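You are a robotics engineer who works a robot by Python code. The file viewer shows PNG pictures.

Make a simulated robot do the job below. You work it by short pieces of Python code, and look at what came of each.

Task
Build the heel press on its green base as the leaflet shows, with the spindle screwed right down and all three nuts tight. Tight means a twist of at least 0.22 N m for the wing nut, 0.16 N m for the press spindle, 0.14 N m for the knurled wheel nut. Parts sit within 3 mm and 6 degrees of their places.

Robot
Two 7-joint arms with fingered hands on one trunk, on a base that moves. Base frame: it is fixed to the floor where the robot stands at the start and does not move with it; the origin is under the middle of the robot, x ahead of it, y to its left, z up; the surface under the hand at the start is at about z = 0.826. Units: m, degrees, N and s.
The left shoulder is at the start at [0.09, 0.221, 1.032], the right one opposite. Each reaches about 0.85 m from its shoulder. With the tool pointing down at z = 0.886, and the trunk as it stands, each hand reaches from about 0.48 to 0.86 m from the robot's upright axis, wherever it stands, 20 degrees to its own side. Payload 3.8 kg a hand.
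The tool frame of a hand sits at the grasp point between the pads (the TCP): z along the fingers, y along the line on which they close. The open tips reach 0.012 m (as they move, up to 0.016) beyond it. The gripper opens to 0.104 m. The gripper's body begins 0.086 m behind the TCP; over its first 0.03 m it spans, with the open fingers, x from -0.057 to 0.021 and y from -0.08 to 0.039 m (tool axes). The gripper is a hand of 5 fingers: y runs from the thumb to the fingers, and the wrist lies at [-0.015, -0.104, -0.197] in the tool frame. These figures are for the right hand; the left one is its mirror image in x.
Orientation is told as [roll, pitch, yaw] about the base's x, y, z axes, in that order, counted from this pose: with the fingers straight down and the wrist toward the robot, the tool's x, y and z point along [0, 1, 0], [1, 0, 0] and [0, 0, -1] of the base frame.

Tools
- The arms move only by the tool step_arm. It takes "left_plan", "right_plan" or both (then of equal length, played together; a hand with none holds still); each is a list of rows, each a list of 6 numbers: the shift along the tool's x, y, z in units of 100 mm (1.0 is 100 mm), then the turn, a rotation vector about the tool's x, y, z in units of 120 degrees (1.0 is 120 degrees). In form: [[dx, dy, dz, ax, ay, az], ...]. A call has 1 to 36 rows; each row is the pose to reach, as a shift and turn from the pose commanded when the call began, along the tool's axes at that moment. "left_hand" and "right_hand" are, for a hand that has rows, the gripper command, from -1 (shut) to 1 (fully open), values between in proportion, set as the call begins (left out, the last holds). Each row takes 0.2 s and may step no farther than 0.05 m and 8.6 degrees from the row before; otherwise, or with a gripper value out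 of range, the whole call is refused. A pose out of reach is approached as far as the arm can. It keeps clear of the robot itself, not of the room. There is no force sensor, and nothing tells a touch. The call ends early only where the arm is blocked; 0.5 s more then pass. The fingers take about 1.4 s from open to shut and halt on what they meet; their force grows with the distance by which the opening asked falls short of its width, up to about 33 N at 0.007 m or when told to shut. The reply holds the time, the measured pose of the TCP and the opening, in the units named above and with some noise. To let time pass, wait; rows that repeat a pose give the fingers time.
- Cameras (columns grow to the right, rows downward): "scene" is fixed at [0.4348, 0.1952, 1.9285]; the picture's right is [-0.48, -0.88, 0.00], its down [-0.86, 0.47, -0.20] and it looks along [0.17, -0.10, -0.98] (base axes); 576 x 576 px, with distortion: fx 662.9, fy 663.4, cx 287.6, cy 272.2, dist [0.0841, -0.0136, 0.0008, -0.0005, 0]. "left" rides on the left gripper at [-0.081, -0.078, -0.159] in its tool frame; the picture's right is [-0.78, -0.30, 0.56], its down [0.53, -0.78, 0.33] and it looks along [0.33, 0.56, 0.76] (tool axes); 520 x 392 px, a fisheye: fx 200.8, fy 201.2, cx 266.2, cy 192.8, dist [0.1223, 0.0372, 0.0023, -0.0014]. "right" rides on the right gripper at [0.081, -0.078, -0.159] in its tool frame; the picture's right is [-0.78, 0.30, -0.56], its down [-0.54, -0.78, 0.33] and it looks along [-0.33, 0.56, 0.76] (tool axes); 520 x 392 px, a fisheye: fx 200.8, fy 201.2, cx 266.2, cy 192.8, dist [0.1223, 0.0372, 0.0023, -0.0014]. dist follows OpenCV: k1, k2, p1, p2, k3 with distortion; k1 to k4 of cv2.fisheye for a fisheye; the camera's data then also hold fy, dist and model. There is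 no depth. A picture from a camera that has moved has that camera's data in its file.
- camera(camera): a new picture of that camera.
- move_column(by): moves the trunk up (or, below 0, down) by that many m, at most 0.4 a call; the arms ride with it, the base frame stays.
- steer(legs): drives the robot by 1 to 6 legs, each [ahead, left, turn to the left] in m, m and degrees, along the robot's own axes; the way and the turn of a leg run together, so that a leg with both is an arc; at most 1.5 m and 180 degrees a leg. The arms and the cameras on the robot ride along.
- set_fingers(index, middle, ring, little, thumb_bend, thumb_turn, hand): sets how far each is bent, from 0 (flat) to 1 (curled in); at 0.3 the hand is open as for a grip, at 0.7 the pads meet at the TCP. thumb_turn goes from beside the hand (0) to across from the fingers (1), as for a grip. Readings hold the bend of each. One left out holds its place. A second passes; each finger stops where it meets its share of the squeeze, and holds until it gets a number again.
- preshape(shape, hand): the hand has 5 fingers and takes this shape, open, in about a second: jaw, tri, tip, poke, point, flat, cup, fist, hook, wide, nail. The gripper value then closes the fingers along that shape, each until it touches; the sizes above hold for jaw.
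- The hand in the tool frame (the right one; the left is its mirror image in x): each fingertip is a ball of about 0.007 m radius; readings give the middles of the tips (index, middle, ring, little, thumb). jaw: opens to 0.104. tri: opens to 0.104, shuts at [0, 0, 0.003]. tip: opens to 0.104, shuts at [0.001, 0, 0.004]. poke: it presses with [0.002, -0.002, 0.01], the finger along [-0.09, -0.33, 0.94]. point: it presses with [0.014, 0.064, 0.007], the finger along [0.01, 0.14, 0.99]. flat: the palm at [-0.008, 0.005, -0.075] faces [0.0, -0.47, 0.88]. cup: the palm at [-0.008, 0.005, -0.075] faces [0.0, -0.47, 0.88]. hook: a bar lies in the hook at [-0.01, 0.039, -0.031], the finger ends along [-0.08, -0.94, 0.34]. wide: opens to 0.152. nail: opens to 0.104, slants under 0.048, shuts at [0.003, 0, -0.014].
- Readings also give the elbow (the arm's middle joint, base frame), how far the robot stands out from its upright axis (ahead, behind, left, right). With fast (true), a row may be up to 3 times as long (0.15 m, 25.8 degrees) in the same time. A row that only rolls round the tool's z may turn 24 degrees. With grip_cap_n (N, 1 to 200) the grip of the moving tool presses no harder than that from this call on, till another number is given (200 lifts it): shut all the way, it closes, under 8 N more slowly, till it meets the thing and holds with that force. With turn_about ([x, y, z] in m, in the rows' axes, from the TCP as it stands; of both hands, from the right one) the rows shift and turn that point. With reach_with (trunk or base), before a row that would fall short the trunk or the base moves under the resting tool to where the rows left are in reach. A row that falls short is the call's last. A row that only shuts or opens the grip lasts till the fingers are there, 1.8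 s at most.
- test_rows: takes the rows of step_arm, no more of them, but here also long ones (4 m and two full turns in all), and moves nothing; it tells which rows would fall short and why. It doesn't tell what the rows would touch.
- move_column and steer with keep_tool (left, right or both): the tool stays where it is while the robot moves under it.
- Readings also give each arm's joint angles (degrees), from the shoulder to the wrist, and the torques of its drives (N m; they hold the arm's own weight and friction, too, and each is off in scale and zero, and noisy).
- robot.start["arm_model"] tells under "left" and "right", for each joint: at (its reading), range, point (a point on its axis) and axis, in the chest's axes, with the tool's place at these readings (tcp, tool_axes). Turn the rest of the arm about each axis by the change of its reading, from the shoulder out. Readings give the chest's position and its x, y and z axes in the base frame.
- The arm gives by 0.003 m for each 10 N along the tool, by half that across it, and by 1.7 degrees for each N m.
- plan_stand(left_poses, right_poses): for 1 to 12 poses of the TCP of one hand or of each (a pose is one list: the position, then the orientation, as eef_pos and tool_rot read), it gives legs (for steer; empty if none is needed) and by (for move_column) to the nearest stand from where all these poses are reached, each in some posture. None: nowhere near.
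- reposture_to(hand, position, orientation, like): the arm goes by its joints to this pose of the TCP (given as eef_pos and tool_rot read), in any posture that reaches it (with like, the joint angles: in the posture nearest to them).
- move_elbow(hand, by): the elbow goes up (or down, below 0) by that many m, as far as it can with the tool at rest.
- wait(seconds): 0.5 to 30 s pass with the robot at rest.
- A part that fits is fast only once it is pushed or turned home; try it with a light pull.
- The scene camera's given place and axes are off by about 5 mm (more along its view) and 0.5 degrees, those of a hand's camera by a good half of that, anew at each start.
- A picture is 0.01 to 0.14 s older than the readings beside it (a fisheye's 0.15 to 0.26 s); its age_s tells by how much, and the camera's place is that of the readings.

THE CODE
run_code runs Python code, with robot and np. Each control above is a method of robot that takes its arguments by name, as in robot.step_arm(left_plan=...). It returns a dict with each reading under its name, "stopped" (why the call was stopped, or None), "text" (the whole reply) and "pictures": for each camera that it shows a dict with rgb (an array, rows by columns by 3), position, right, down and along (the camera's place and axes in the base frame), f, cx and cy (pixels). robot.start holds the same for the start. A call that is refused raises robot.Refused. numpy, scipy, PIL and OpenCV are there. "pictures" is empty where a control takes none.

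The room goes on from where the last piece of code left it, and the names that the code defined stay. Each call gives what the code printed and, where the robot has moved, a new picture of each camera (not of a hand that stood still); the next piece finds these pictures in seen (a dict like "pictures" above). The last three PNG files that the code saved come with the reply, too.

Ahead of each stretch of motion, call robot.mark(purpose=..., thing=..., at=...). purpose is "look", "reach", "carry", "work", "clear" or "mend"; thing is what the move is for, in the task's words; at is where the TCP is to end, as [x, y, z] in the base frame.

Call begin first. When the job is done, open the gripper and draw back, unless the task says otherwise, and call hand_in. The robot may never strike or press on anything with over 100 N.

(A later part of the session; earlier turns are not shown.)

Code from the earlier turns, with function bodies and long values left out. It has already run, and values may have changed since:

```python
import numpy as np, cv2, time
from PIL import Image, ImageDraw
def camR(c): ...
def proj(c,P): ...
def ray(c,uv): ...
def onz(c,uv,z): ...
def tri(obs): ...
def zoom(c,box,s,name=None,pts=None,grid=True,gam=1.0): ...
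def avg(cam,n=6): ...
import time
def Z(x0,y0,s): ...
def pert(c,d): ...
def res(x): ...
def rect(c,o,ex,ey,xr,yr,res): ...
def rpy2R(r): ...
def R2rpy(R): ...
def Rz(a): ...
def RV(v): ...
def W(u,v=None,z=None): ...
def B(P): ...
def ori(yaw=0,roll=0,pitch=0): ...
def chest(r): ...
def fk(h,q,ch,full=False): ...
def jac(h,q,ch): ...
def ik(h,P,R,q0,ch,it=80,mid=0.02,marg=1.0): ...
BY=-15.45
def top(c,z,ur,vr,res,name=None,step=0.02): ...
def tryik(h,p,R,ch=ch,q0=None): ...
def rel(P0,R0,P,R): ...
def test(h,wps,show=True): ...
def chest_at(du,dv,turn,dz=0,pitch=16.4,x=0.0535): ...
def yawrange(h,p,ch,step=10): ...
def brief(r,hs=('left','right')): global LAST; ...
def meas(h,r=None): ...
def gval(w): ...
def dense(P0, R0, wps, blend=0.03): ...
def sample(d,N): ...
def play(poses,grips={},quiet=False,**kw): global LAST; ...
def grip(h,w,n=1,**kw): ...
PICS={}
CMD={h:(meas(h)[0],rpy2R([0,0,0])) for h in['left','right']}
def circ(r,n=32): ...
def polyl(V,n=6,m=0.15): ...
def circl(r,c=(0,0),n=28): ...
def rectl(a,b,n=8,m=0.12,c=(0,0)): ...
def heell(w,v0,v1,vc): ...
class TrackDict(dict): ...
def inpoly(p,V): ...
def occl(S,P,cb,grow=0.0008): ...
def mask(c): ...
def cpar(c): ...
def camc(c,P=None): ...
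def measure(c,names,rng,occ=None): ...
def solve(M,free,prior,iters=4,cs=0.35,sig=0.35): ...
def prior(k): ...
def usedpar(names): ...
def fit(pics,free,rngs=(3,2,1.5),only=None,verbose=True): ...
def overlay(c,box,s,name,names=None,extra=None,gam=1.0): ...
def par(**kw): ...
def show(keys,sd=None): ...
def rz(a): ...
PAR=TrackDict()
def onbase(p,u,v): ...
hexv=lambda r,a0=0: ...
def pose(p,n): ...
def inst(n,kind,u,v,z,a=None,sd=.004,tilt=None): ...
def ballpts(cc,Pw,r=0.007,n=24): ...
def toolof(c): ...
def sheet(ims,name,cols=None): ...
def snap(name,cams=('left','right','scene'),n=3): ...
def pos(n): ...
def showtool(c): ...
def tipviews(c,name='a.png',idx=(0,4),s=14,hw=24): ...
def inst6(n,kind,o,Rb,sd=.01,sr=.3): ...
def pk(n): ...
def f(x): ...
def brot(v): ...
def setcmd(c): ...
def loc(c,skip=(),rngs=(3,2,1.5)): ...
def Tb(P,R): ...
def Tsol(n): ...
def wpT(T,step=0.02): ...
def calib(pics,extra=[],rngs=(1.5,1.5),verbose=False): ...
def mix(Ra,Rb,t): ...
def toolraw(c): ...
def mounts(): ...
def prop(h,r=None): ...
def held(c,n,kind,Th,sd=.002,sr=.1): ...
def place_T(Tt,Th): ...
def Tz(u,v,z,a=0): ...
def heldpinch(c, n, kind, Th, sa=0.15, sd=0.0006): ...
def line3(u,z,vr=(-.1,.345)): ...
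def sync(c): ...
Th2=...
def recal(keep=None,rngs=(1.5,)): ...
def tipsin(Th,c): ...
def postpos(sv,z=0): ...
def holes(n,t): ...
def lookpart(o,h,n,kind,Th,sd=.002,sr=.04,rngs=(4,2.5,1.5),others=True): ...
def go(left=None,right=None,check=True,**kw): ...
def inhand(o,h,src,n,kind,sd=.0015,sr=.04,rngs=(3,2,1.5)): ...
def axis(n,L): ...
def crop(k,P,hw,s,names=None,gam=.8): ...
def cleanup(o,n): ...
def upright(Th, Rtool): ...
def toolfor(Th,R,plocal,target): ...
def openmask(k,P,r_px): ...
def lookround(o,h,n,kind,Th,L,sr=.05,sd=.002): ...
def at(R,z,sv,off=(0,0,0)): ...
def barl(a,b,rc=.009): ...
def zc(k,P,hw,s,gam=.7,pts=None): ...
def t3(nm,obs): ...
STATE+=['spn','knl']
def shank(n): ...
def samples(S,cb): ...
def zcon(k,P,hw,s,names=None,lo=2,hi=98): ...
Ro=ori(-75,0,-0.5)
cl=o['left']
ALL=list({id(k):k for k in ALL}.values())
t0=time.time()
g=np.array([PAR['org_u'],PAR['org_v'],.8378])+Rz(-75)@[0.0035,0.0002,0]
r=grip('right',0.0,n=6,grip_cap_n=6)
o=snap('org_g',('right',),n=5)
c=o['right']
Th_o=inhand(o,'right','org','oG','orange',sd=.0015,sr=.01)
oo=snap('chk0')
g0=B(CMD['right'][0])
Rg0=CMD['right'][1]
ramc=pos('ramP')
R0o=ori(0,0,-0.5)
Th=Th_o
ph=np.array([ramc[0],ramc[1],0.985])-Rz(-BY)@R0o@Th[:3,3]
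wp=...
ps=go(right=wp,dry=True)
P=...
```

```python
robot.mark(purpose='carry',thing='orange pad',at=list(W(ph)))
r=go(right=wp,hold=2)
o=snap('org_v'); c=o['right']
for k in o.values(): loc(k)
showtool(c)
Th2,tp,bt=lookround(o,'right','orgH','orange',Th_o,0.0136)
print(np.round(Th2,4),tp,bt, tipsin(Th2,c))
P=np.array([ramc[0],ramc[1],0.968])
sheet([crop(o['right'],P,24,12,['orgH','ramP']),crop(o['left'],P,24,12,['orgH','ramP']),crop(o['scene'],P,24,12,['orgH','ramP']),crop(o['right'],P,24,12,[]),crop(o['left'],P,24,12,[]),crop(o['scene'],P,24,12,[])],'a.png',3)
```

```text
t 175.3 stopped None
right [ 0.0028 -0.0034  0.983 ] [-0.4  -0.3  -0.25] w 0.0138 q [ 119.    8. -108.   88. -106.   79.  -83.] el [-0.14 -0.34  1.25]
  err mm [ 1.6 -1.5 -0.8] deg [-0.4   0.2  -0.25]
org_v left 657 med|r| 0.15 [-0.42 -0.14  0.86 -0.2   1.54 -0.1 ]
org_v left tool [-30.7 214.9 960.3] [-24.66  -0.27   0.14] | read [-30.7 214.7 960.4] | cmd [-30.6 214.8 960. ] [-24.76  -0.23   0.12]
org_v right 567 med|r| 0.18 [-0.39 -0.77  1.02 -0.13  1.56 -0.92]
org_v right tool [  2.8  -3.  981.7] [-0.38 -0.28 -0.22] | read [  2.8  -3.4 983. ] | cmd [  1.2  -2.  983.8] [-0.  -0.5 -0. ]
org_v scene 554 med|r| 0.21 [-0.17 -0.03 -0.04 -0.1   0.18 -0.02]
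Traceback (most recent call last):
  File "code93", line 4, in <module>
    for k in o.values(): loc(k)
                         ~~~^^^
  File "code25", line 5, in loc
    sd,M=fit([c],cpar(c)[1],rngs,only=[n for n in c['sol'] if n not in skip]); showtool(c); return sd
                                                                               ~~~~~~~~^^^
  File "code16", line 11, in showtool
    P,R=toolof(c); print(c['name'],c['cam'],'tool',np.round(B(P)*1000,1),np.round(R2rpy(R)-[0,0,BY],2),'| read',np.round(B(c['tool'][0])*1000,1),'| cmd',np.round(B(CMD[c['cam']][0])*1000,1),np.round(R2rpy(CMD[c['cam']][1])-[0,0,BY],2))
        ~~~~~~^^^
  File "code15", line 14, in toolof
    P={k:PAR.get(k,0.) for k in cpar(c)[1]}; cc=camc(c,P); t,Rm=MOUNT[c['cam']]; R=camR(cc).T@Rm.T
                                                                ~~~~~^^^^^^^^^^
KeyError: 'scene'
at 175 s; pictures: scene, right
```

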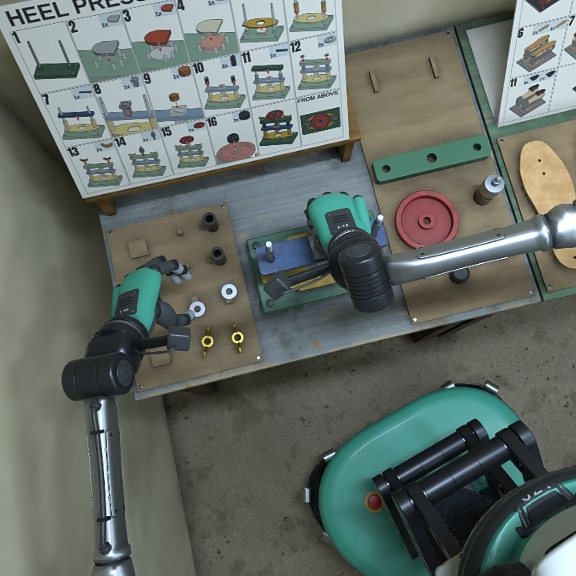

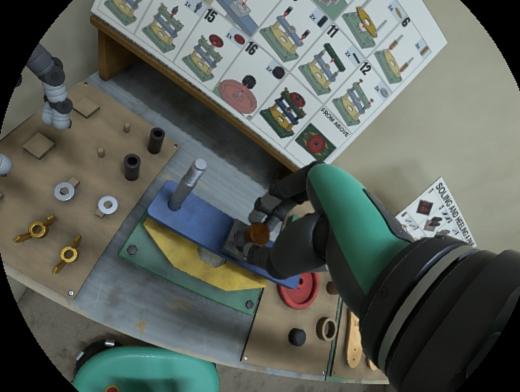

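```python
for k in cpar(o['scene'])[1]: PAR.pop(k,None)
import dis
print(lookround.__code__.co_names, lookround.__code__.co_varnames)
Th2,tp,bt=lookround(o,'right','orgH','orange',Th_o,0.0136)
print(np.round(Th2,4),tp,bt, tipsin(Th2,c))
P=np.array([ramc[0],ramc[1],0.968])
sheet([crop(o['right'],P,24,12,['orgH','ramP']),crop(o['left'],P,24,12,['orgH','ramP']),crop(o['right'],P,24,12,[]),crop(o['left'],P,24,12,[])],'a.png',2)
```

```text
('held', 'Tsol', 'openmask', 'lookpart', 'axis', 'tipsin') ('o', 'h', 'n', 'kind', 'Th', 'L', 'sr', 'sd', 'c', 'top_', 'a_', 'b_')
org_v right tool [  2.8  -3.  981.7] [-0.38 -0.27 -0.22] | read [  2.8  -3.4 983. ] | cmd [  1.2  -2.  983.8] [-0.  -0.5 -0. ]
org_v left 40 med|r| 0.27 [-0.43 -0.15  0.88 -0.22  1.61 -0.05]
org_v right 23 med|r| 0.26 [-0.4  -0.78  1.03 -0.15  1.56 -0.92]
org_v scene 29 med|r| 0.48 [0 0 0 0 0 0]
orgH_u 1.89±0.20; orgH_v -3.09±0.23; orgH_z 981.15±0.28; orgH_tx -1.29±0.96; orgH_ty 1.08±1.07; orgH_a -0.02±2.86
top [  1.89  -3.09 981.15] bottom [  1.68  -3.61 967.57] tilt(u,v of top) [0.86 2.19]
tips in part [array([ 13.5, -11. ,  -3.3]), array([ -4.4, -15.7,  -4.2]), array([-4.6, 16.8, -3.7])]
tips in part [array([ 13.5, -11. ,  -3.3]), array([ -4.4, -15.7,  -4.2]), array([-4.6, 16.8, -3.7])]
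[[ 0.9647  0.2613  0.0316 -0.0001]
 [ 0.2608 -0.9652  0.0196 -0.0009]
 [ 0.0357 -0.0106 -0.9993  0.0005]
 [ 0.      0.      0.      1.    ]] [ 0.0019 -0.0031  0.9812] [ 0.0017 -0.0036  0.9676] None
at 175 s; pictures: a.png
```

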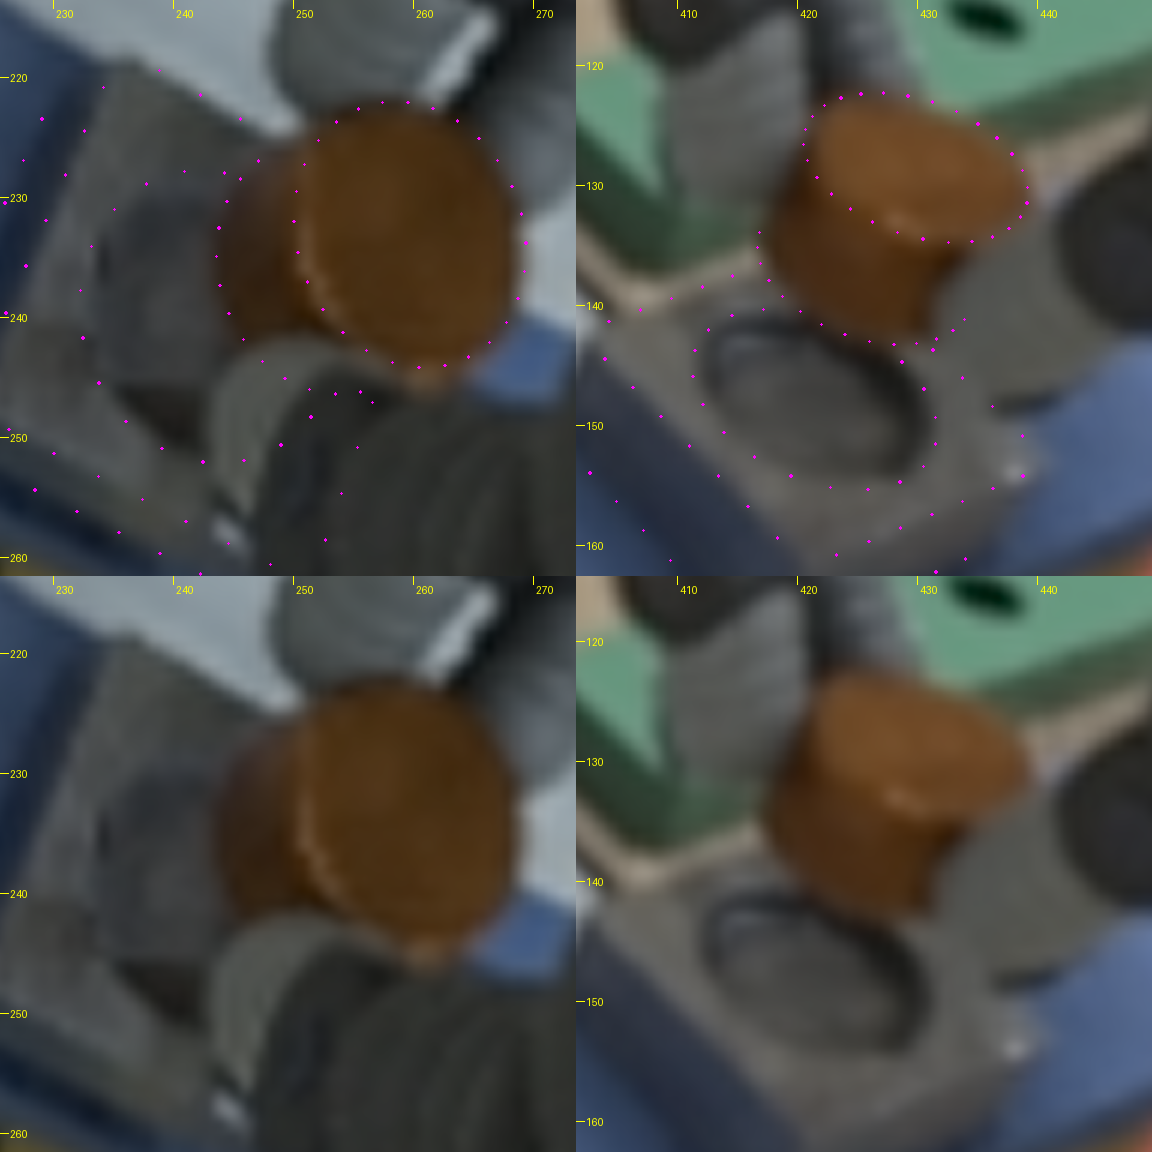

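```python
sync(c)
print(np.round(B(CMD['right'][0])*1000,1))
Th=Th2
Rn=brot([0.8,0,0])@ori(0,0,-0.5)
p1=toolfor(Th,Rn,[0,0,-0.0136],[ramc[0],ramc[1],0.9560]); print(p1)
robot.mark(purpose='carry',thing='orange pad',at=list(W(p1-[0,0,0.004])))
r=go(right=[(p1+[0,0,0.004],Rn,0.006,0.002),(p1,Rn,0.004)],hold=2)
o=snap('org_v2'); c=o['right']
loc(o['left']);loc(c)
Th2,tp,bt=lookround(o,'right','orgH','orange',Th,0.0136)
P=np.array([ramc[0],ramc[1],0.962])
sheet([crop(o['right'],P,24,12,['orgH','ramP']),crop(o['left'],P,24,12,['orgH','ramP']),crop(o['right'],P,24,12,[]),crop(o['left'],P,24,12,[])],'a.png',2)
```

```text
[  2.8  -3.1 982.1]
[-0.0008 -0.0007  0.9701]
t 176.4 stopped None
right [-0.001  -0.0003  0.9692] [ 0.6  -0.4   0.25] w 0.0138 q [ 118.    8. -109.   89. -108.   78.  -81.] el [-0.14 -0.34  1.24]
  err mm [-0.2  0.4 -0.9] deg [-0.2   0.1   0.26]
org_v2 left 601 med|r| 0.15 [-0.29  0.    0.67  0.16  1.4   0.08]
org_v2 left tool [-30.7 214.9 960.3] [-24.66  -0.28   0.12] | read [-30.5 214.9 960.3] | cmd [-30.6 214.8 960. ] [-24.76  -0.23   0.12]
org_v2 right 550 med|r| 0.18 [ 0.46  0.11 -0.26 -0.38  1.67  1.03]
org_v2 right tool [ -0.6  -0.1 969.2] [ 0.57 -0.48  0.22] | read [ -1.   -0.3 969.2] | cmd [ -0.8  -0.7 970.1] [ 0.8  -0.5  -0.01]
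org_v2 right tool [ -0.6  -0.1 969.2] [ 0.57 -0.48  0.22] | read [ -1.   -0.3 969.2] | cmd [ -0.8  -0.7 970.1] [ 0.8  -0.5  -0.01]
org_v2 left 35 med|r| 0.27 [-0.3   0.03  0.7   0.16  1.42 -0.09]
org_v2 right 21 med|r| 0.26 [ 0.47  0.1  -0.26 -0.39  1.66  1.01]
org_v2 scene 25 med|r| 0.51 [0 0 0 0 0 0]
orgH_u -1.09±0.21; orgH_v 0.32±0.23; orgH_z 968.78±0.32; orgH_tx -1.11±1.19; orgH_ty 1.87±1.22; orgH_a -0.02±2.86
top [ -1.09   0.32 968.78] bottom [ -1.68  -0.24 955.2 ] tilt(u,v of top) [2.51 2.35]
tips in part [array([ 12.9, -10.8,  -2.8]), array([ -5. , -15.5,  -4.1]), array([-5.2, 17. , -4.5])]
at 176 s; pictures: scene, right, a.png
```

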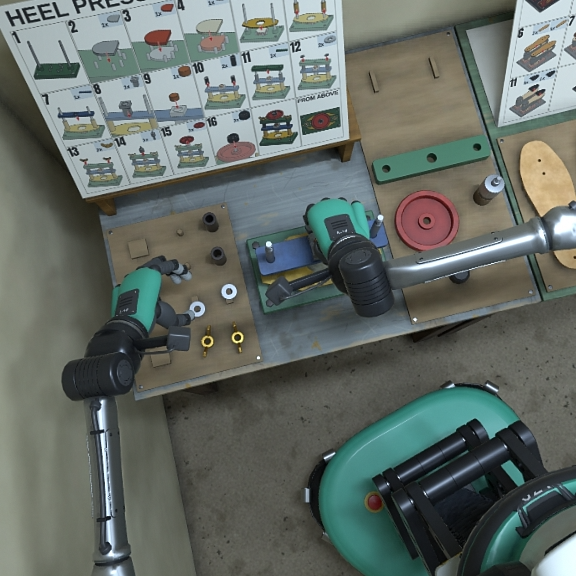

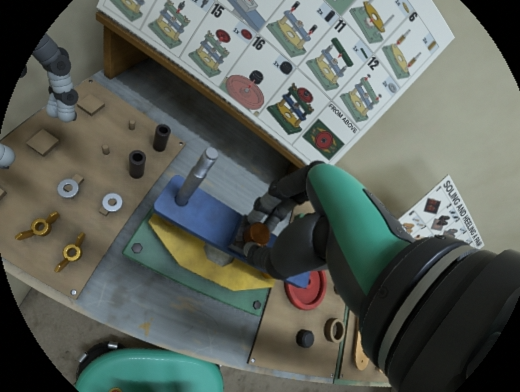

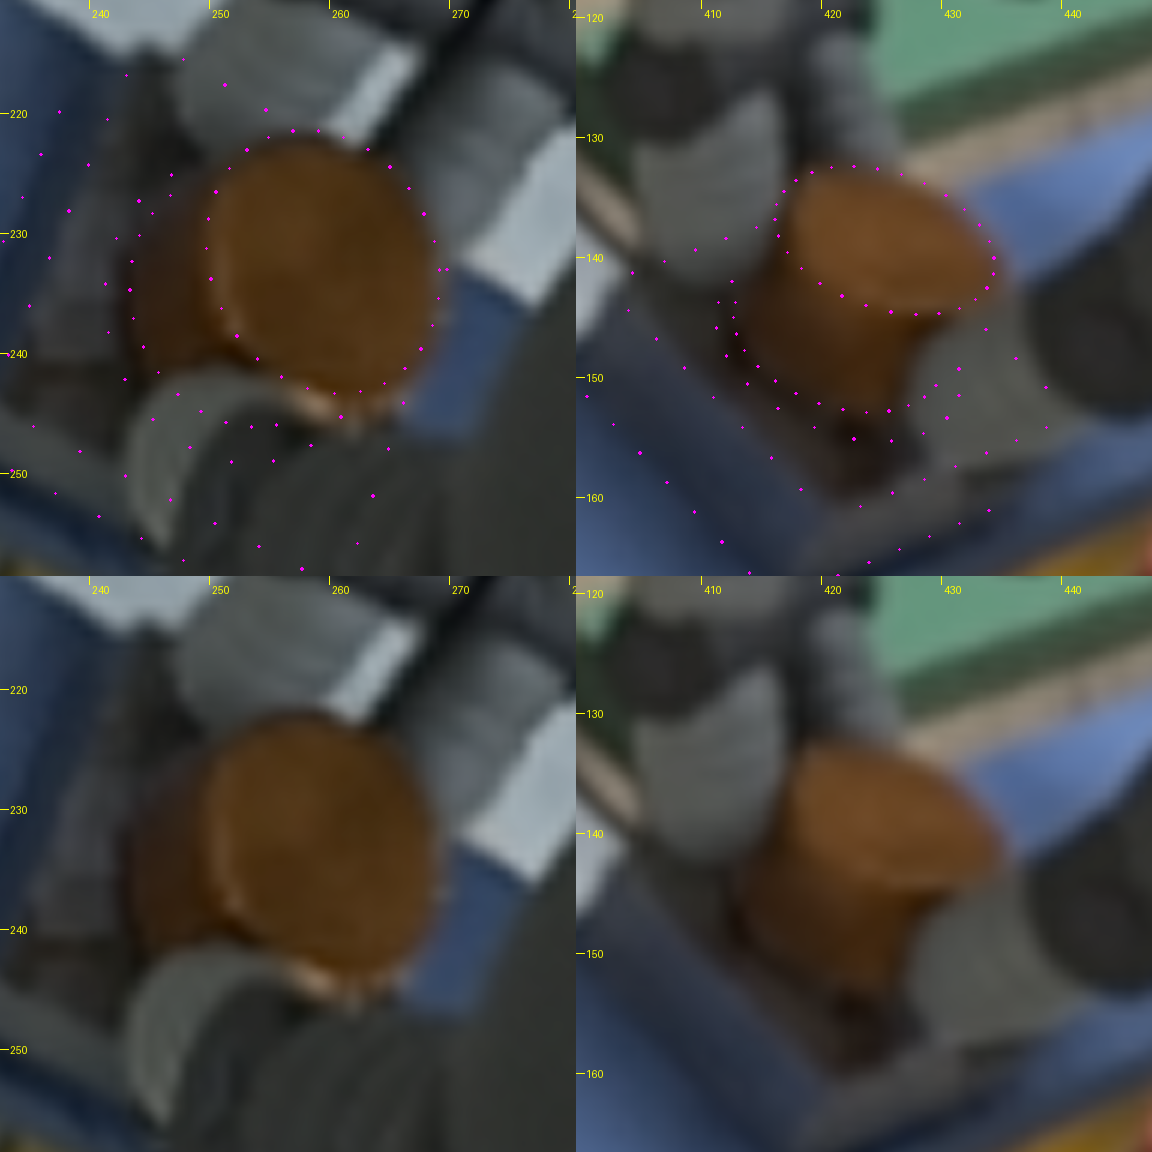

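```python
sync(c)
p=B(CMD['right'][0]); Rn=CMD['right'][1]
p2=p+[0.0,-0.0007,-0.003]
print(LAST['right_joint torques'])
r=go(right=[(p2,Rn,0.002)],hold=1)
print(LAST['right_joint torques'])
robot.mark(purpose='clear',thing='orange pad',at=list(W(p2+[0,0,0.03])))
r=grip('right',0.036,n=2)
r=go(right=[(p2+[0,0,0.035],Rn,0.02)],hold=1)
o=snap('org_r'); c=o['right']
loc(o['left']);loc(c)
inst('orgP','orange',ramc[0],ramc[1],0.963,sd=0.003)
for k in o.values(): k['sol']=[n for n in k['sol'] if n!='orgH']+['orgP']; openmask(k,np.array([ramc[0],ramc[1],0.96]),14)
sd,M=fit([o['left'],c],pk('orgP'),(3,2,1.5),only=['orgP']); show(pk('orgP'),sd)
P=np.array([ramc[0],ramc[1],0.958])
sheet([crop(o['right'],P,24,12,['orgP','ramP']),crop(o['left'],P,24,12,['orgP','ramP']),crop(o['right'],P,24,12,[]),crop(o['left'],P,24,12,[])],'a.png',2)
```

```text
[17.99, 2.45, 6.71, -2.85, -0.66, 0.19, -0.09]
t 177.1 stopped None
right [-0.0013  0.0003  0.9675] [ 0.6  -0.4   0.25] w 0.0139 q [ 118.    8. -109.   89. -108.   78.  -81.] el [-0.14 -0.34  1.24]
  err mm [-0.6  1.2  1.3] deg [0.02 0.05 0.02]
[17.27, 2.96, 6.27, -2.76, -0.69, 0.15, -0.08]
t 179.0 stopped None
right [-0.0012  0.0001  0.9675] [ 0.6  -0.4   0.25] w 0.0346 q [ 118.    8. -109.   89. -108.   78.  -81.] el [-0.14 -0.34  1.24]
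  err mm [-0.5  1.   1.3] deg [0.02 0.05 0.02]
t 180.6 stopped None
right [-0.0006 -0.0005  1.0013] [ 0.6  -0.4   0.25] w 0.0346 q [ 121.    9. -107.   88. -105.   80.  -84.] el [-0.14 -0.34  1.25]
  err mm [0.1 0.4 0.1] deg [0.02 0.05 0.02]
org_r left 715 med|r| 0.15 [-0.44 -0.05  0.92 -0.02  1.84 -0.1 ]
org_r left tool [-30.7 214.9 960.2] [-24.68  -0.27   0.13] | read [-30.6 214.9 960.3] | cmd [-30.6 214.8 960. ] [-24.76  -0.23   0.12]
org_r right 581 med|r| 0.18 [ 0.42 -0.54 -1.23 -1.88  1.2   0.69]
org_r right tool [  -0.5   -0.  1002.1] [ 0.59 -0.45  0.21] | read [  -0.6   -0.5 1001.3] | cmd [  -0.7   -0.9 1001.2] [ 0.58 -0.45  0.23]
org_r left 28 med|r| 0.39 [-0.44 -0.05  0.92 -0.02  1.84 -0.1 ]
org_r right 34 med|r| 0.29 [ 0.42 -0.54 -1.23 -1.88  1.2   0.69]
orgP_u -2.07±0.22; orgP_v 0.02±0.28; orgP_z 962.39±0.37
at 181 s; pictures: scene, right, a.png
```

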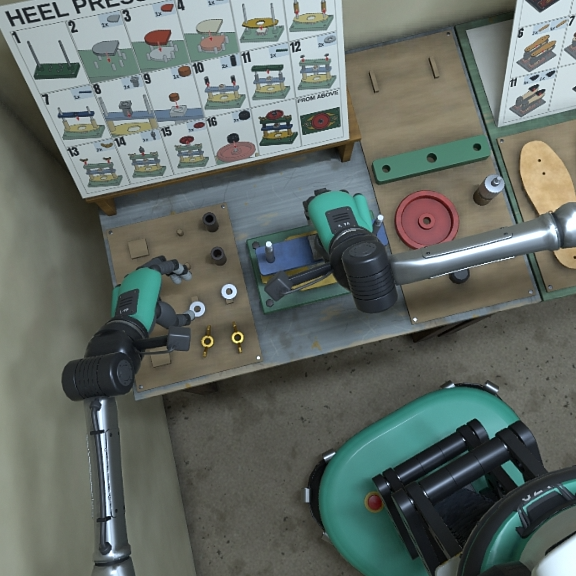

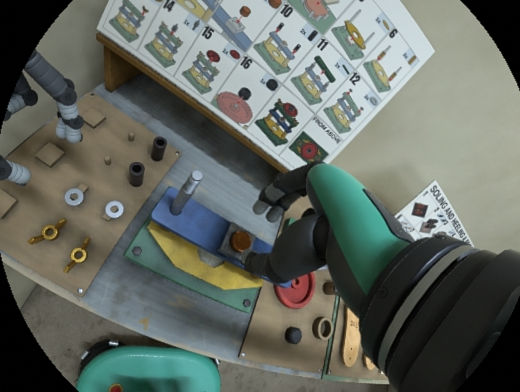

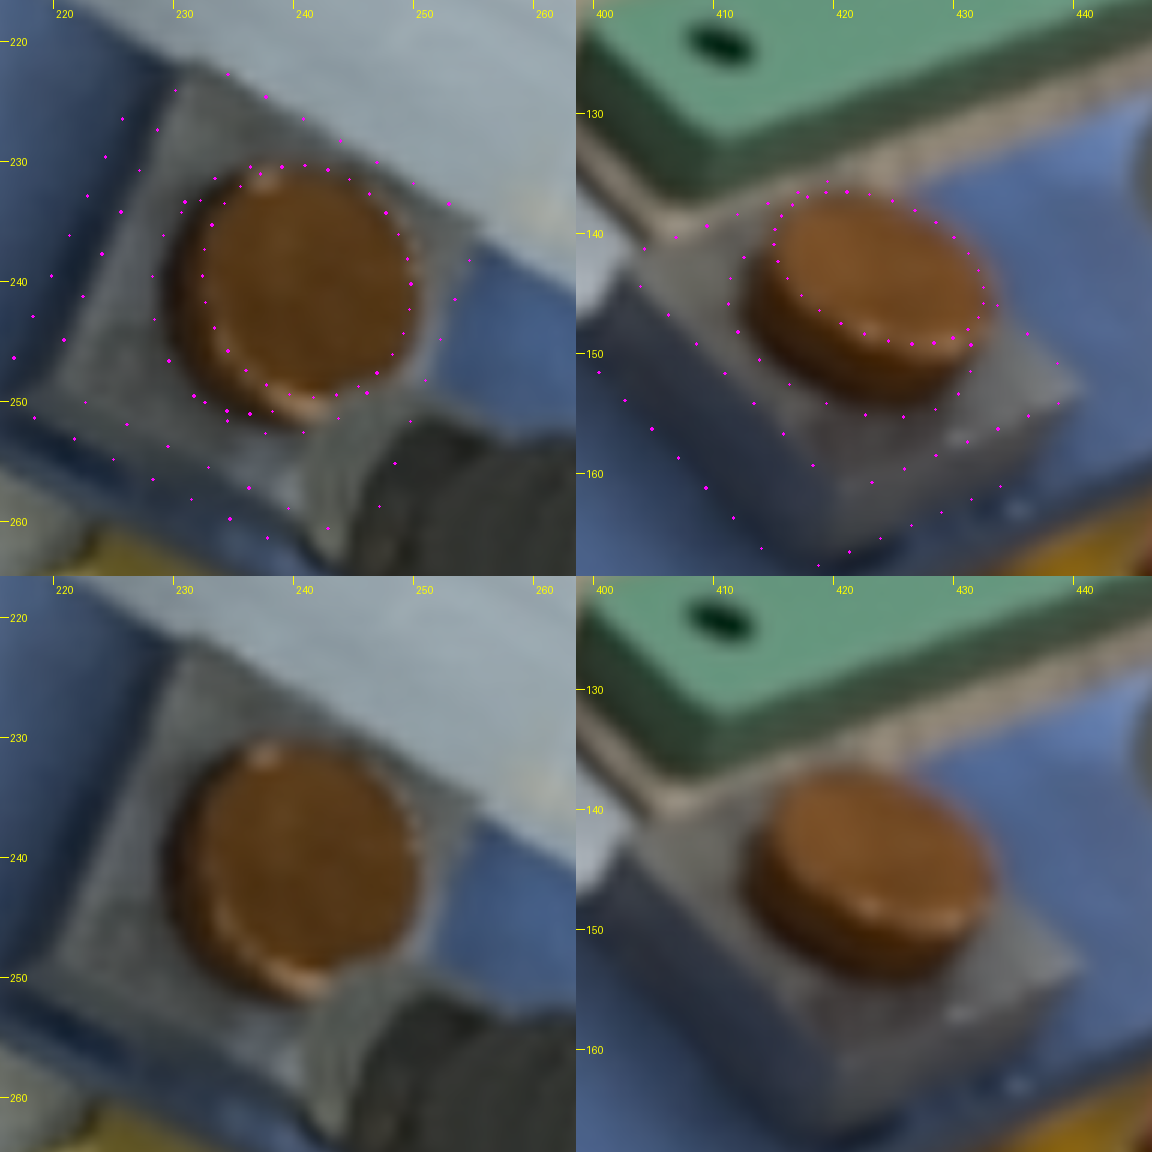

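```python
cleanup(o,'orgH'); STATE.append('orgP')
for (n,cam),k in PICS.items():
    if cam!='scene' and 'tool' in k:
        print(n,cam,np.round(B(k['tool'][0])*1000),np.round(R2rpy(k['tool'][1])-[0,0,BY]),np.round(k['tips'][4][1]*1000))
for n in ['bk1','bk2','wa1','wa2','wn1','wn2','grn','whl','spn']: show(pk(n))
```

```text
start left [-265.  267. 1190.] [ 0. -0. 15.] -59.0
start right [-106. -178. 1207.] [ 0. -0. 15.] -59.0
stand left [-191.  266. 1189.] [ 0. -0. 15.] -59.0
stand right [ -30. -179. 1207.] [ 0. -0. 15.] -59.0
hov_grey left [  3. 290. 886.] [-0. -0.  0.] -48.0
grey_grip left [  1. 287. 839.] [-0. -0. -0.] -35.0
grey_up left [-21. 284. 906.] [ 0.  0. -0.] -9.0
grey_up2 left [-21. 284. 905.] [ 0.  0. -0.] -8.0
grey_turn left [ -1. 285. 886.] [ 0. 30. 90.] -8.0
grey_laid left [ -3. 296. 867.] [-16.  36.  97.] -48.0
grey_h2 left [ -1. 273. 862.] [ 0. -1. -2.] -46.0
grey_g2 left [  0. 274. 838.] [-0. -1. -2.] -36.0
grey_l2 left [ -0. 274. 851.] [-0. -1. -2.] -36.0
grey_nest left [  3.  -6. 872.] [-0. -1.  0.] -36.0
grey_down left [  1.  -4. 855.] [-0. -1. -0.] -36.0
red_h left [ 94. 288. 859.] [ 0. -1.  0.] -44.0
red_g left [ 95. 286. 840.] [-0. -1.  0.] -34.0
red_nest left [ -3.  -1. 874.] [-0. -1. -0.] -35.0
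white_h left [-93. 285. 858.] [ 0. -1.  0.] -44.0
white_g left [-91. 284. 838.] [ 0. -1.  0.] -36.0
white_nest left [  1.  -5. 872.] [ 0. -0.  1.] -36.0
yel_h left [ 44. 215. 923.] [-30.   0.  -0.] -43.0
yel_h right [ 289. -237.  861.] [ 0. -1.  0.] -60.0
yel_g right [ 289. -236.  841.] [-1. -1. -0.] -51.0
yel_l right [ 291. -235.  854.] [-0. -1. -0.] -52.0
yel_o right [ 290. -238.  838.] [ 0. -1.  0.] -55.0
yel_g2 right [ 289. -238.  838.] [ 0. -1.  0.] -51.0
yel_l2 right [ 290. -237.  853.] [ 0. -1.  0.] -51.0
yel_top left [ 44. 215. 923.] [-30.   0.  -0.] -43.0
yel_top right [  -1.    0. 1044.] [-1. -1.  1.] -51.0
yel_in left [ 44. 214. 923.] [-30.   0.  -0.] -43.0
yel_in right [  -1.   -1. 1015.] [ 2. -1.  2.] -52.0
yel_mid left [ 44. 214. 923.] [-30.   0.  -0.] -43.0
yel_mid right [ -2.  -1. 936.] [ 2. -1.  1.] -52.0
yel_dn left [ 44. 214. 923.] [-30.   0.  -0.] -43.0
yel_dn right [ -1.  -1. 867.] [ 1. -2.  1.] -52.0
yel_done left [ 43. 214. 923.] [-30.   0.  -0.] -59.0
yel_done right [-123. -121.  960.] [  2. -12.  21.] -60.0
br2_g left [ 46. 216. 874.] [-30.   0.   0.] -21.0
br2_g right [-123. -121.  960.] [  2. -12.  21.] -60.0
br2_top left [   2.   81. 1084.] [-31.   1.   0.] -21.0
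br2_top right [-122. -121.  960.] [  2. -12.  21.] -60.0
br2_in left [   3.   83. 1061.] [-28.  -0.   0.] -21.0
br2_in right [-122. -121.  960.] [  2. -12.  21.] -60.0
br2_mid left [  3.  83. 988.] [-31.  -0.   0.] -21.0
br2_mid right [-123. -121.  960.] [  2. -12.  21.] -60.0
br1_h left [106. 216. 903.] [-24.   0.  30.] -28.0
br1_h right [ -24. -216. 1041.] [ -0. -13.  33.] -60.0
br1_g left [106. 217. 874.] [-24.  -0.  30.] -22.0
br1_top left [   3.  -78. 1082.] [-22.  -0.   8.] -20.0
br1_top right [ -23. -218. 1041.] [ -0. -13.  33.] -60.0
br1_in left [   3.  -80. 1062.] [-16.  -0.   8.] -20.0
br1_in right [ -24. -218. 1041.] [ -0. -13.  33.] -60.0
br1_mid left [  3. -78. 957.] [-28.  -0.   8.] -20.0
br1_mid right [ -23. -218. 1041.] [ -0. -13.  33.] -60.0
blu_h left [ 25. 224. 960.] [-25.   0.   0.] -29.0
blu_h right [ 201. -232.  858.] [-0. -0. -0.] -38.0
blu_g right [ 203. -231.  838.] [-0. -1. -0.] -29.0
blu_l right [ 204. -232.  858.] [-0. -0. -0.] -28.0
blu_top left [ 26. 225. 960.] [-25.   0.   0.] -29.0
blu_top right [  -2.   -1. 1051.] [ 0. -1.  0.] -28.0
blu_mid left [ 26. 225. 959.] [-25.   0.   0.] -29.0
blu_mid right [ -0.  -1. 973.] [ 1. -1.  0.] -28.0
blu_dn left [ 26. 225. 960.] [-25.   0.   0.] -29.0
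blu_dn right [  1.  -1. 941.] [ 0. -1.  0.] -38.0
ram_h left [-31. 215. 959.] [-25.  -0.   0.] -29.0
ram_h right [ -31. -271.  988.] [ 0.  0. -0.] -38.0
ram_h2 right [ -44. -301.  897.] [ 0. -0.  0.] -34.0
ram_g right [ -42. -302.  877.] [ 0. -1.  0.] -25.0
ram_top left [-30. 215. 960.] [-25.  -0.   0.] -29.0
ram_top right [   3.   -1. 1000.] [-0. -0.  0.] -25.0
ram_in right [  1.  -1. 978.] [ 0. -0.  0.] -25.0
ram_in left [-30. 215. 960.] [-25.  -0.   0.] -29.0
org_h left [-31. 215. 961.] [-25.  -0.  -0.] -29.0
org_h right [ -93. -294.  859.] [  0.  -0. -75.] -34.0
org_g right [ -93. -293.  838.] [  0.  -0. -75.] -18.0
chk0 left [-31. 215. 960.] [-25.  -0.  -0.] -29.0
chk0 right [ -93. -293.  838.] [  0.  -0. -75.] -18.0
org_v left [-31. 215. 960.] [-25.  -0.  -0.] -29.0
org_v right [  3.  -3. 983.] [-0. -0. -0.] -18.0
org_v2 left [-31. 215. 960.] [-25.  -0.  -0.] -29.0
org_v2 right [ -1.  -0. 969.] [ 1. -0.  0.] -18.0
org_r left [-31. 215. 960.] [-25.  -0.  -0.] -29.0
org_r right [  -1.   -1. 1001.] [ 1. -0.  0.] -25.0
bk1_u 103.63; bk1_v 159.40; bk1_z 870.80
bk2_u 43.58; bk2_v 159.26; bk2_z 870.82
wa1_u -31.64; wa1_v 213.19; wa1_z 835.19
wa2_u -15.51; wa2_v 156.06; wa2_z 835.25
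wn1_u -87.98; wn1_v 207.91; wn1_z 835.87
wn2_u -93.63; wn2_v 158.79; wn2_z 835.93
grn_u 126.94; grn_v -231.50; grn_z 844.19; grn_a 0.09
whl_u 23.42; whl_v -195.01; whl_z 838.07
spn_u 44.51; spn_v -301.18; spn_z 895.50
at 181 s; pictures: none, as the robot has not moved
```

```python
def tgrid(k,h,rd,x=0.0,ys=np.arange(-0.16,0.081,0.02),zs=np.arange(-0.24,0.021,0.02)):
    P,R=meas(h,rd); pts=[]
    for y in ys:
        for z in np.arange(zs[0],zs[-1]+1e-6,0.005): pts.append(P+R@np.array([x,y,z]))
    for z in zs:
        for y in np.arange(ys[0],ys[-1]+1e-6,0.005): pts.append(P+R@np.array([x,y,z]))
    return proj(camc(k),np.array(pts))
k=PICS['org_v2','left']
uv=tgrid(k,'right',k['rd'],x=0.0,ys=np.arange(-0.10,0.081,0.02),zs=np.arange(-0.14,0.001,0.02))
a=zoom(k,(330,0,520,190),5,pts=uv,gam=0.8)
k=PICS['br2_top','right']
uv=tgrid(k,'left',k['rd'],x=0.0,ys=np.arange(-0.10,0.081,0.02),zs=np.arange(-0.14,0.001,0.02))
b=zoom(k,(60,0,250,190),5,pts=uv,gam=0.8)
sheet([a,b],'a.png',2)
ims=[Image.fromarray(PICS[n,c_]['rgb'].astype(np.uint8)) for n,c_ in [('br1_top','right'),('br1_mid','right'),('br2_mid','right'),('ram_top','left'),('blu_mid','left'),('yel_mid','left')]]
sheet(ims,'b.png',3)
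```

```text
at 181 s; pictures: a.png, b.png
```

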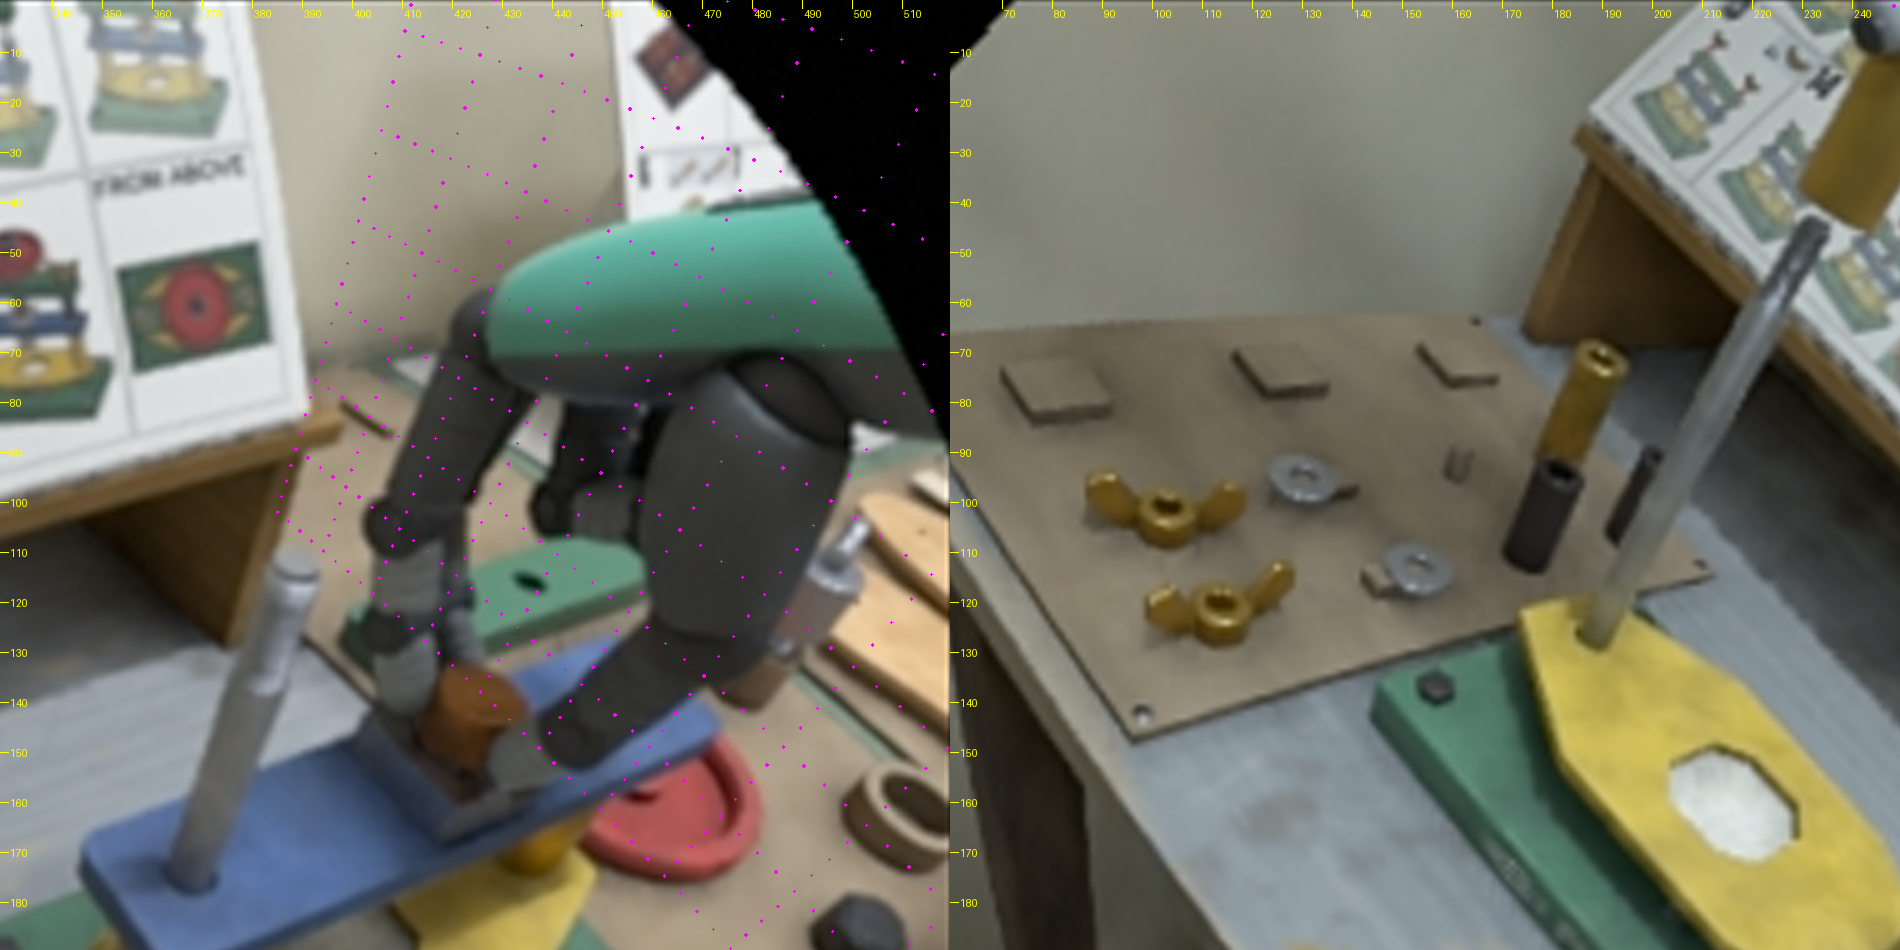

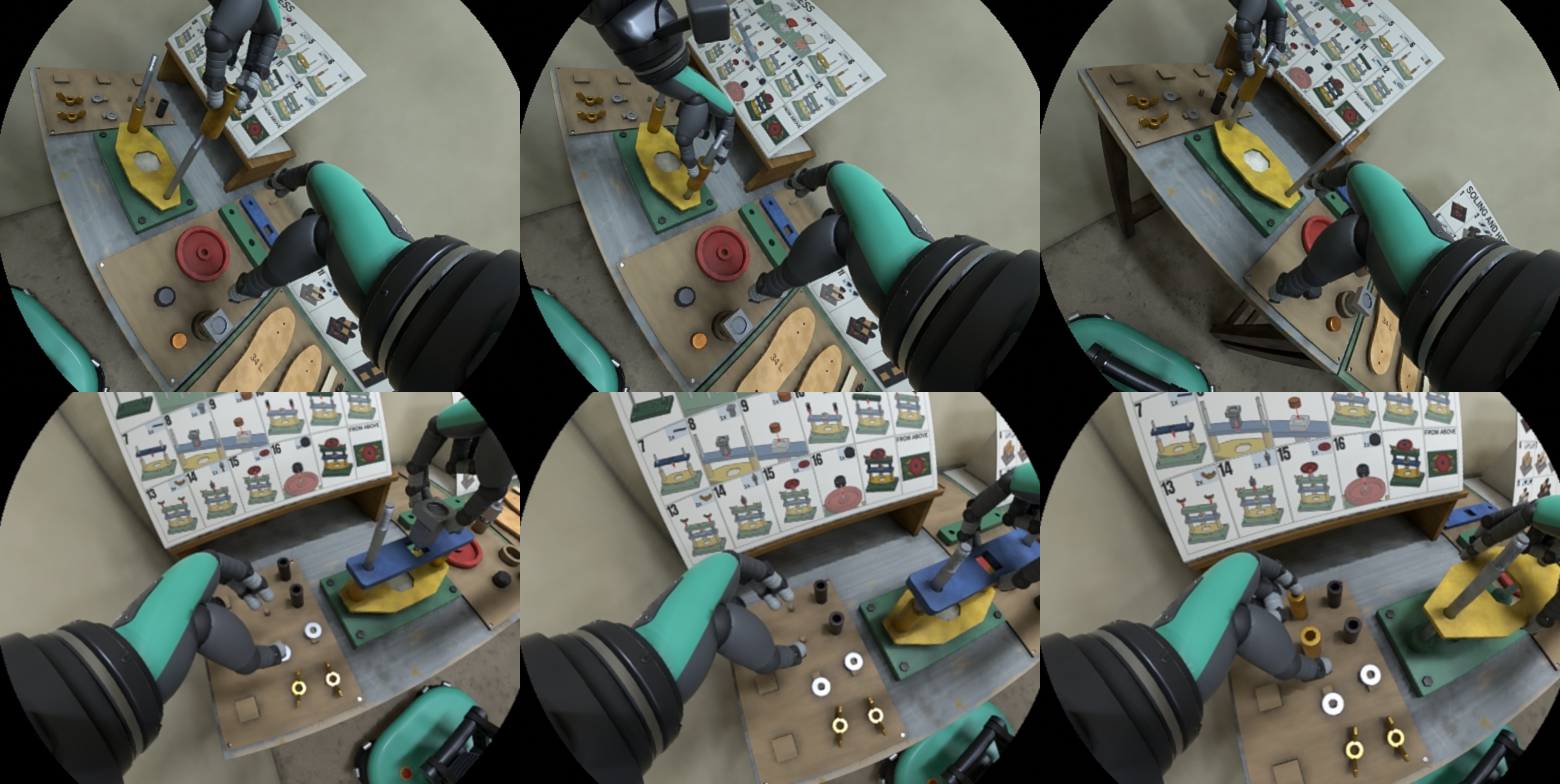

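```python
def handsph(h,w,curled=True):
    yt=w/2+0.0085; S=[]; N=[]
    def ln(a,b,ra,rb,n,name):
        for t in np.linspace(0,1,n): S.append(np.r_[np.array(a)*(1-t)+np.array(b)*t,ra*(1-t)+rb*t]); N.append(name)
    for x,xm,yp in [(0.009,0.012,0.036),(-0.008,-0.008,0.040)]+([] if curled else [(-0.028,-0.028,0.038),(-0.043,-0.046,0.034)]):
        pip=(xm,yp+0.5*(yt-0.015),-0.047); dip=(x,yt+0.012,-0.018)
        ln((x,yt,0.004),dip,0.007,0.008,3,'fing'); ln(dip,pip,0.008,0.009,3,'fing'); ln(pip,(xm,0.029,-0.09),0.009,0.011,4,'fing')
    if curled:
        for x in(-0.028,-0.046):
            ln((x,0.028,-0.09),(x,0.02,-0.045),0.010,0.009,4,'curl'); ln((x,0.02,-0.045),(x+0.005,-0.007,-0.055),0.009,0.008,3,'curl')
    for x in(0.002,-0.018,-0.038): ln((x,0.02,-0.102),(x*0.5-0.009,-0.07,-0.16),0.019,0.024,7,'body')
    ln((-0.015,-0.07,-0.165),(-0.015,-0.104,-0.197),0.036,0.042,3,'wrist')
    ln((0,-yt,0.003),(0,-yt-0.02,-0.012),0.008,0.010,3,'thumb'); ln((0,-yt-0.02,-0.012),(0,-0.045-0.1*w,-0.045),0.010,0.015,3,'thumb'); ln((0,-0.045-0.1*w,-0.045),(0,-0.04,-0.10),0.017,0.02,4,'thumb')
    cm=np.array([0.081,-0.078,-0.159])-0.012*np.array([-0.33,0.56,0.76]); ln(cm,cm,0.025,0.025,1,'cam'); ln(cm,(0.0,-0.09,-0.18),0.012,0.012,5,'cam')
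    S=np.array(S)
    if h=='left': S[:,0]*=-1
    return S,N
def dbox(P,lo,hi):
    d=np.maximum(np.maximum(np.array(lo)-P,P-np.array(hi)),0); return np.linalg.norm(d,axis=1)
def dcyl(P,u,v,r,z1,z0=0.8):
    return np.hypot(np.maximum(np.hypot(P[:,0]-u,P[:,1]-v)-r,0),np.maximum(np.maximum(P[:,2]-z1,z0-P[:,2]),0))
def dleaf(P):
    d=np.array([np.sin(np.radians(30)),np.cos(np.radians(30))]); q=P[:,[0,2]]-[0.160,0.945]; t=np.clip(q@d,0,0.4)
    e=np.linalg.norm(q-t[:,None]*d,axis=1); return np.hypot(e,np.maximum(np.maximum(-0.085-P[:,1],P[:,1]-0.33),0))
OBS={'postL':lambda P:dcyl(P,-0.0013,0.079,0.006,1.029),'postR':lambda P:dcyl(P,-0.001,-0.081,0.006,1.029),
 'shelf':lambda P:dbox(P,(0.154,-0.10,0.927),(0.4,0.334,0.945)),'leaf':dleaf,
 'blue':lambda P:dbox(P,(-0.022,-0.101,0.927),(0.02,0.10,0.9392)),'yel':lambda P:dbox(P,(-0.052,-0.101,0.85),(0.05,0.10,0.868))}
def clear(h,p,R,w,curled=True,obs=None,skip=()):
    S,N=handsph(h,w,curled); P=np.asarray(p)+S[:,:3]@(Rz(-BY)@R).T; out={}
    for k,f in (obs or OBS).items():
        if k in skip: continue
        d=f(P)-S[:,3]; i=d.argmin(); out[k]=(round(float(d[i])*1000,1),N[i])
    return out
def worst(cl): k=min(cl,key=lambda k:cl[k][0]); return (k,)+cl[k]
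b1=pos('bk1'); b2=pos('bk2')
for yaw,roll,pitch in [(0,0,0),(0,-10,-8),(25,-10,-5),(30,-24,0),(35,-10,0),(45,-10,0),(45,0,0),(45,-15,0),(60,-15,0),(60,-10,0),(-30,0,0),(-30,0,-10),(-80,10,0),(-90,12,0),(-90,0,0),(75,-15,0)]:
    R=ori(yaw,roll,pitch); p=b1+[0,0,-0.002]+Rz(-BY)@R@np.array([0,0.0035,0])
    cl=clear('left',p,R,0.034); print(yaw,roll,pitch,{k:v for k,v in cl.items() if v[0]<30})
print()
for yaw,roll,pitch in [(0,0,0),(-20,0,0),(-30,0,0),(-40,0,0),(0,-10,0)]:
    R=ori(yaw,roll,pitch); p=b2+[0,0,-0.002]+Rz(-BY)@R@np.array([0,0.0035,0])
    cl=clear('left',p,R,0.036); print(yaw,roll,pitch,{k:v for k,v in cl.items() if v[0]<40})
print(np.round(Rz(-BY)@ori(0,0,-10)[:,2],2))
```

```text
0 0 0 {'postL': (-5.2, 'cam'), 'shelf': (-2.6, 'fing'), 'leaf': (8.1, 'fing')}
0 -10 -8 {'postL': (-3.9, 'cam'), 'shelf': (1.9, 'fing'), 'leaf': (15.0, 'fing')}
25 -10 -5 {'postL': (12.6, 'cam'), 'shelf': (4.7, 'fing'), 'leaf': (16.6, 'fing')}
30 -24 0 {'postL': (27.5, 'cam'), 'shelf': (9.8, 'fing'), 'leaf': (22.4, 'fing')}
35 -10 0 {'postL': (23.1, 'wrist'), 'shelf': (6.2, 'fing'), 'leaf': (16.6, 'fing')}
45 -10 0 {'postL': (7.2, 'wrist'), 'shelf': (9.9, 'fing'), 'leaf': (20.4, 'fing')}
45 0 0 {'postL': (2.3, 'wrist'), 'shelf': (3.5, 'fing'), 'leaf': (11.7, 'fing')}
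45 -15 0 {'postL': (15.3, 'wrist'), 'shelf': (12.4, 'fing'), 'leaf': (24.0, 'fing')}
60 -15 0 {'postL': (-8.9, 'wrist'), 'shelf': (21.1, 'fing')}
60 -10 0 {'postL': (-7.1, 'wrist'), 'shelf': (17.7, 'fing'), 'leaf': (27.9, 'fing')}
-30 0 0 {'postL': (17.8, 'cam'), 'shelf': (-7.3, 'curl'), 'leaf': (-1.2, 'curl')}
-30 0 -10 {'shelf': (3.3, 'fing'), 'leaf': (10.6, 'curl')}
-80 10 0 {'shelf': (2.1, 'curl'), 'leaf': (10.4, 'curl')}
-90 12 0 {'shelf': (6.4, 'curl'), 'leaf': (15.8, 'curl')}
-90 0 0 {'shelf': (-5.3, 'curl'), 'leaf': (0.8, 'curl')}
75 -15 0 {'postL': (-14.1, 'wrist')}

0 0 0 {'postL': (6.7, 'cam')}
-20 0 0 {'postL': (36.3, 'cam'), 'yel': (37.6, 'fing')}
-30 0 0 {'yel': (32.4, 'fing')}
-40 0 0 {'yel': (26.4, 'fing')}
0 -10 0 {'postL': (18.5, 'cam')}
[ 0.17  0.   -0.98]
at 181 s; pictures: none, as the robot has not moved
```

```python
Rb2=ori(-25,0,-0.5)
pb2=b2+[0,0,-0.0025]+Rz(-BY)@Rb2@np.array([0,0.003,0])
pr=B(CMD['right'][0]); Rr=CMD['right'][1]
Robs=ori(25,0,-10); pobs=np.array([0.0,-0.215,1.04])
wr=[(np.array([pr[0],pr[1],1.062]),Rr,0.04,0.015),(np.array([0,-0.12,1.065]),ori(12,0,-5),0.045,0.03),(pobs,Robs,0.04)]
wl=[(pb2+[0,0,0.035],Rb2,0.035,0.02),(pb2,Rb2,0.015)]
ps=go(left=wl,right=wr,dry=True)
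for (P,R),(P2,R2) in zip(ps['left'],ps['right']): print(np.round(B(P)*1000),worst(clear('left',B(P),R,0.04)),np.round(B(P2)*1000),worst(clear('right',B(P2),R2,0.036)))
```

```text
8 rows; every row is in reach
left fingertips at the last pose, as now bent (base frame): [[0.724, 0.148, 0.865], [0.735, 0.162, 0.865], [0.719, 0.197, 0.924], [0.724, 0.207, 0.931], [0.686, 0.192, 0.865]]
right fingertips at the last pose, as now bent (base frame): [[0.588, -0.16, 1.04], [0.592, -0.177, 1.04], [0.552, -0.2, 1.093], [0.551, -0.212, 1.098], [0.54, -0.177, 1.03]]
[-22. 209. 954.] ('blue', 91.6, 'fing') [  -1.   -1. 1023.] ('postR', 42.1, 'curl')
[ -7. 197. 942.] ('blue', 76.8, 'fing') [  -1.   -5. 1059.] ('postR', 64.9, 'fing')
[ 10. 185. 930.] ('blue', 63.4, 'fing') [  -0.  -48. 1063.] ('postR', 37.8, 'thumb')
[ 28. 172. 917.] ('blue', 56.5, 'fing') [  -0.  -91. 1064.] ('postR', 30.0, 'thumb')
[ 40. 163. 906.] ('yel', 49.4, 'fing') [  -0. -132. 1061.] ('postR', 41.6, 'fing')
[ 45. 159. 896.] ('yel', 41.6, 'fing') [   0. -169. 1052.] ('postR', 65.6, 'fing')
[ 46. 158. 881.] ('yel', 36.0, 'fing') [   0. -201. 1044.] ('postR', 91.8, 'fing')
[ 46. 158. 868.] ('yel', 35.0, 'fing') [   0. -215. 1040.] ('postR', 104.1, 'fing')
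at 181 s; pictures: scene
```

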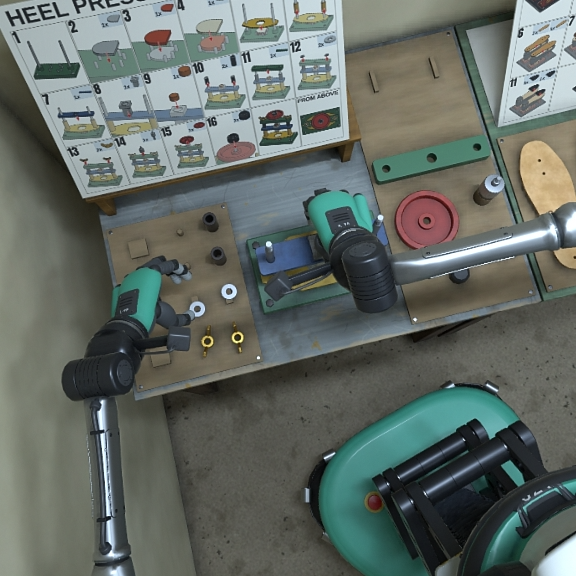

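```python
robot.mark(purpose='reach',thing='black sleeve',at=list(W(pb2)))
r=go(left=wl,right=wr,hold=2)
o=snap('bk2_h'); c=o['left']
loc(c,skip=('bk2',)); loc(o['right'])
print('sleeve top in tool',np.round(1000*toolof(c)[1].T@(W(pos('bk2'))-toolof(c)[0]),1)); print(LAST['left_fingertips'])
sheet([crop(c,b2,40,8,['bk2']),crop(o['right'],b2,40,8,['bk2'])],'a.png',2)
```

```text
t 182.9 stopped None
left [0.0453 0.1568 0.8694] [ -0.3   -0.5  -25.15] w 0.0406 q [ 82.  46. -80.  76.  89. -50. -14.] el [-0.37  0.27  1.09]
right [-0.0004 -0.2123  1.0384] [ -0.1  -10.2   25.05] w 0.0346 q [ 130.   64. -111.  130. -116.   62. -115.] el [-0.21 -0.6   1.22]
  err mm [-1.  -1.2  1.1] deg [-0.27  0.13 -0.15]
  err mm [-0.4  2.7 -1.6] deg [-0.   -0.22  0.03]
bk2_h left 478 med|r| 0.17 [ 0.51 -0.28  0.85  1.34  0.74  0.15]
bk2_h left tool [ 45.9 156.7 868.5] [ -0.25  -0.61 -25.23] | read [ 45.3 156.8 869.4] | cmd [ 46.3 158.  868.3] [ -0.   -0.5 -25. ]
bk2_h right 747 med|r| 0.18 [-0.9  -0.35 -0.09 -0.91  0.51 -1.7 ]
bk2_h right tool [  -0.5 -213.7 1038.7] [ -0.06 -10.25  25.17] | read [  -0.4 -212.3 1038.4] | cmd [   0. -215. 1040.] [ -0. -10.  25.]
sleeve top in tool [ 1.3 -3.2 -2.4]
[[-0.0091, 0.0286, 0.0038], [0.009, 0.0281, 0.0034], [0.025, -0.0073, -0.0552], [0.036, -0.0096, -0.0615], [0.0009, -0.0286, 0.0022]]
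at 183 s; pictures: scene, right, left, a.png
```

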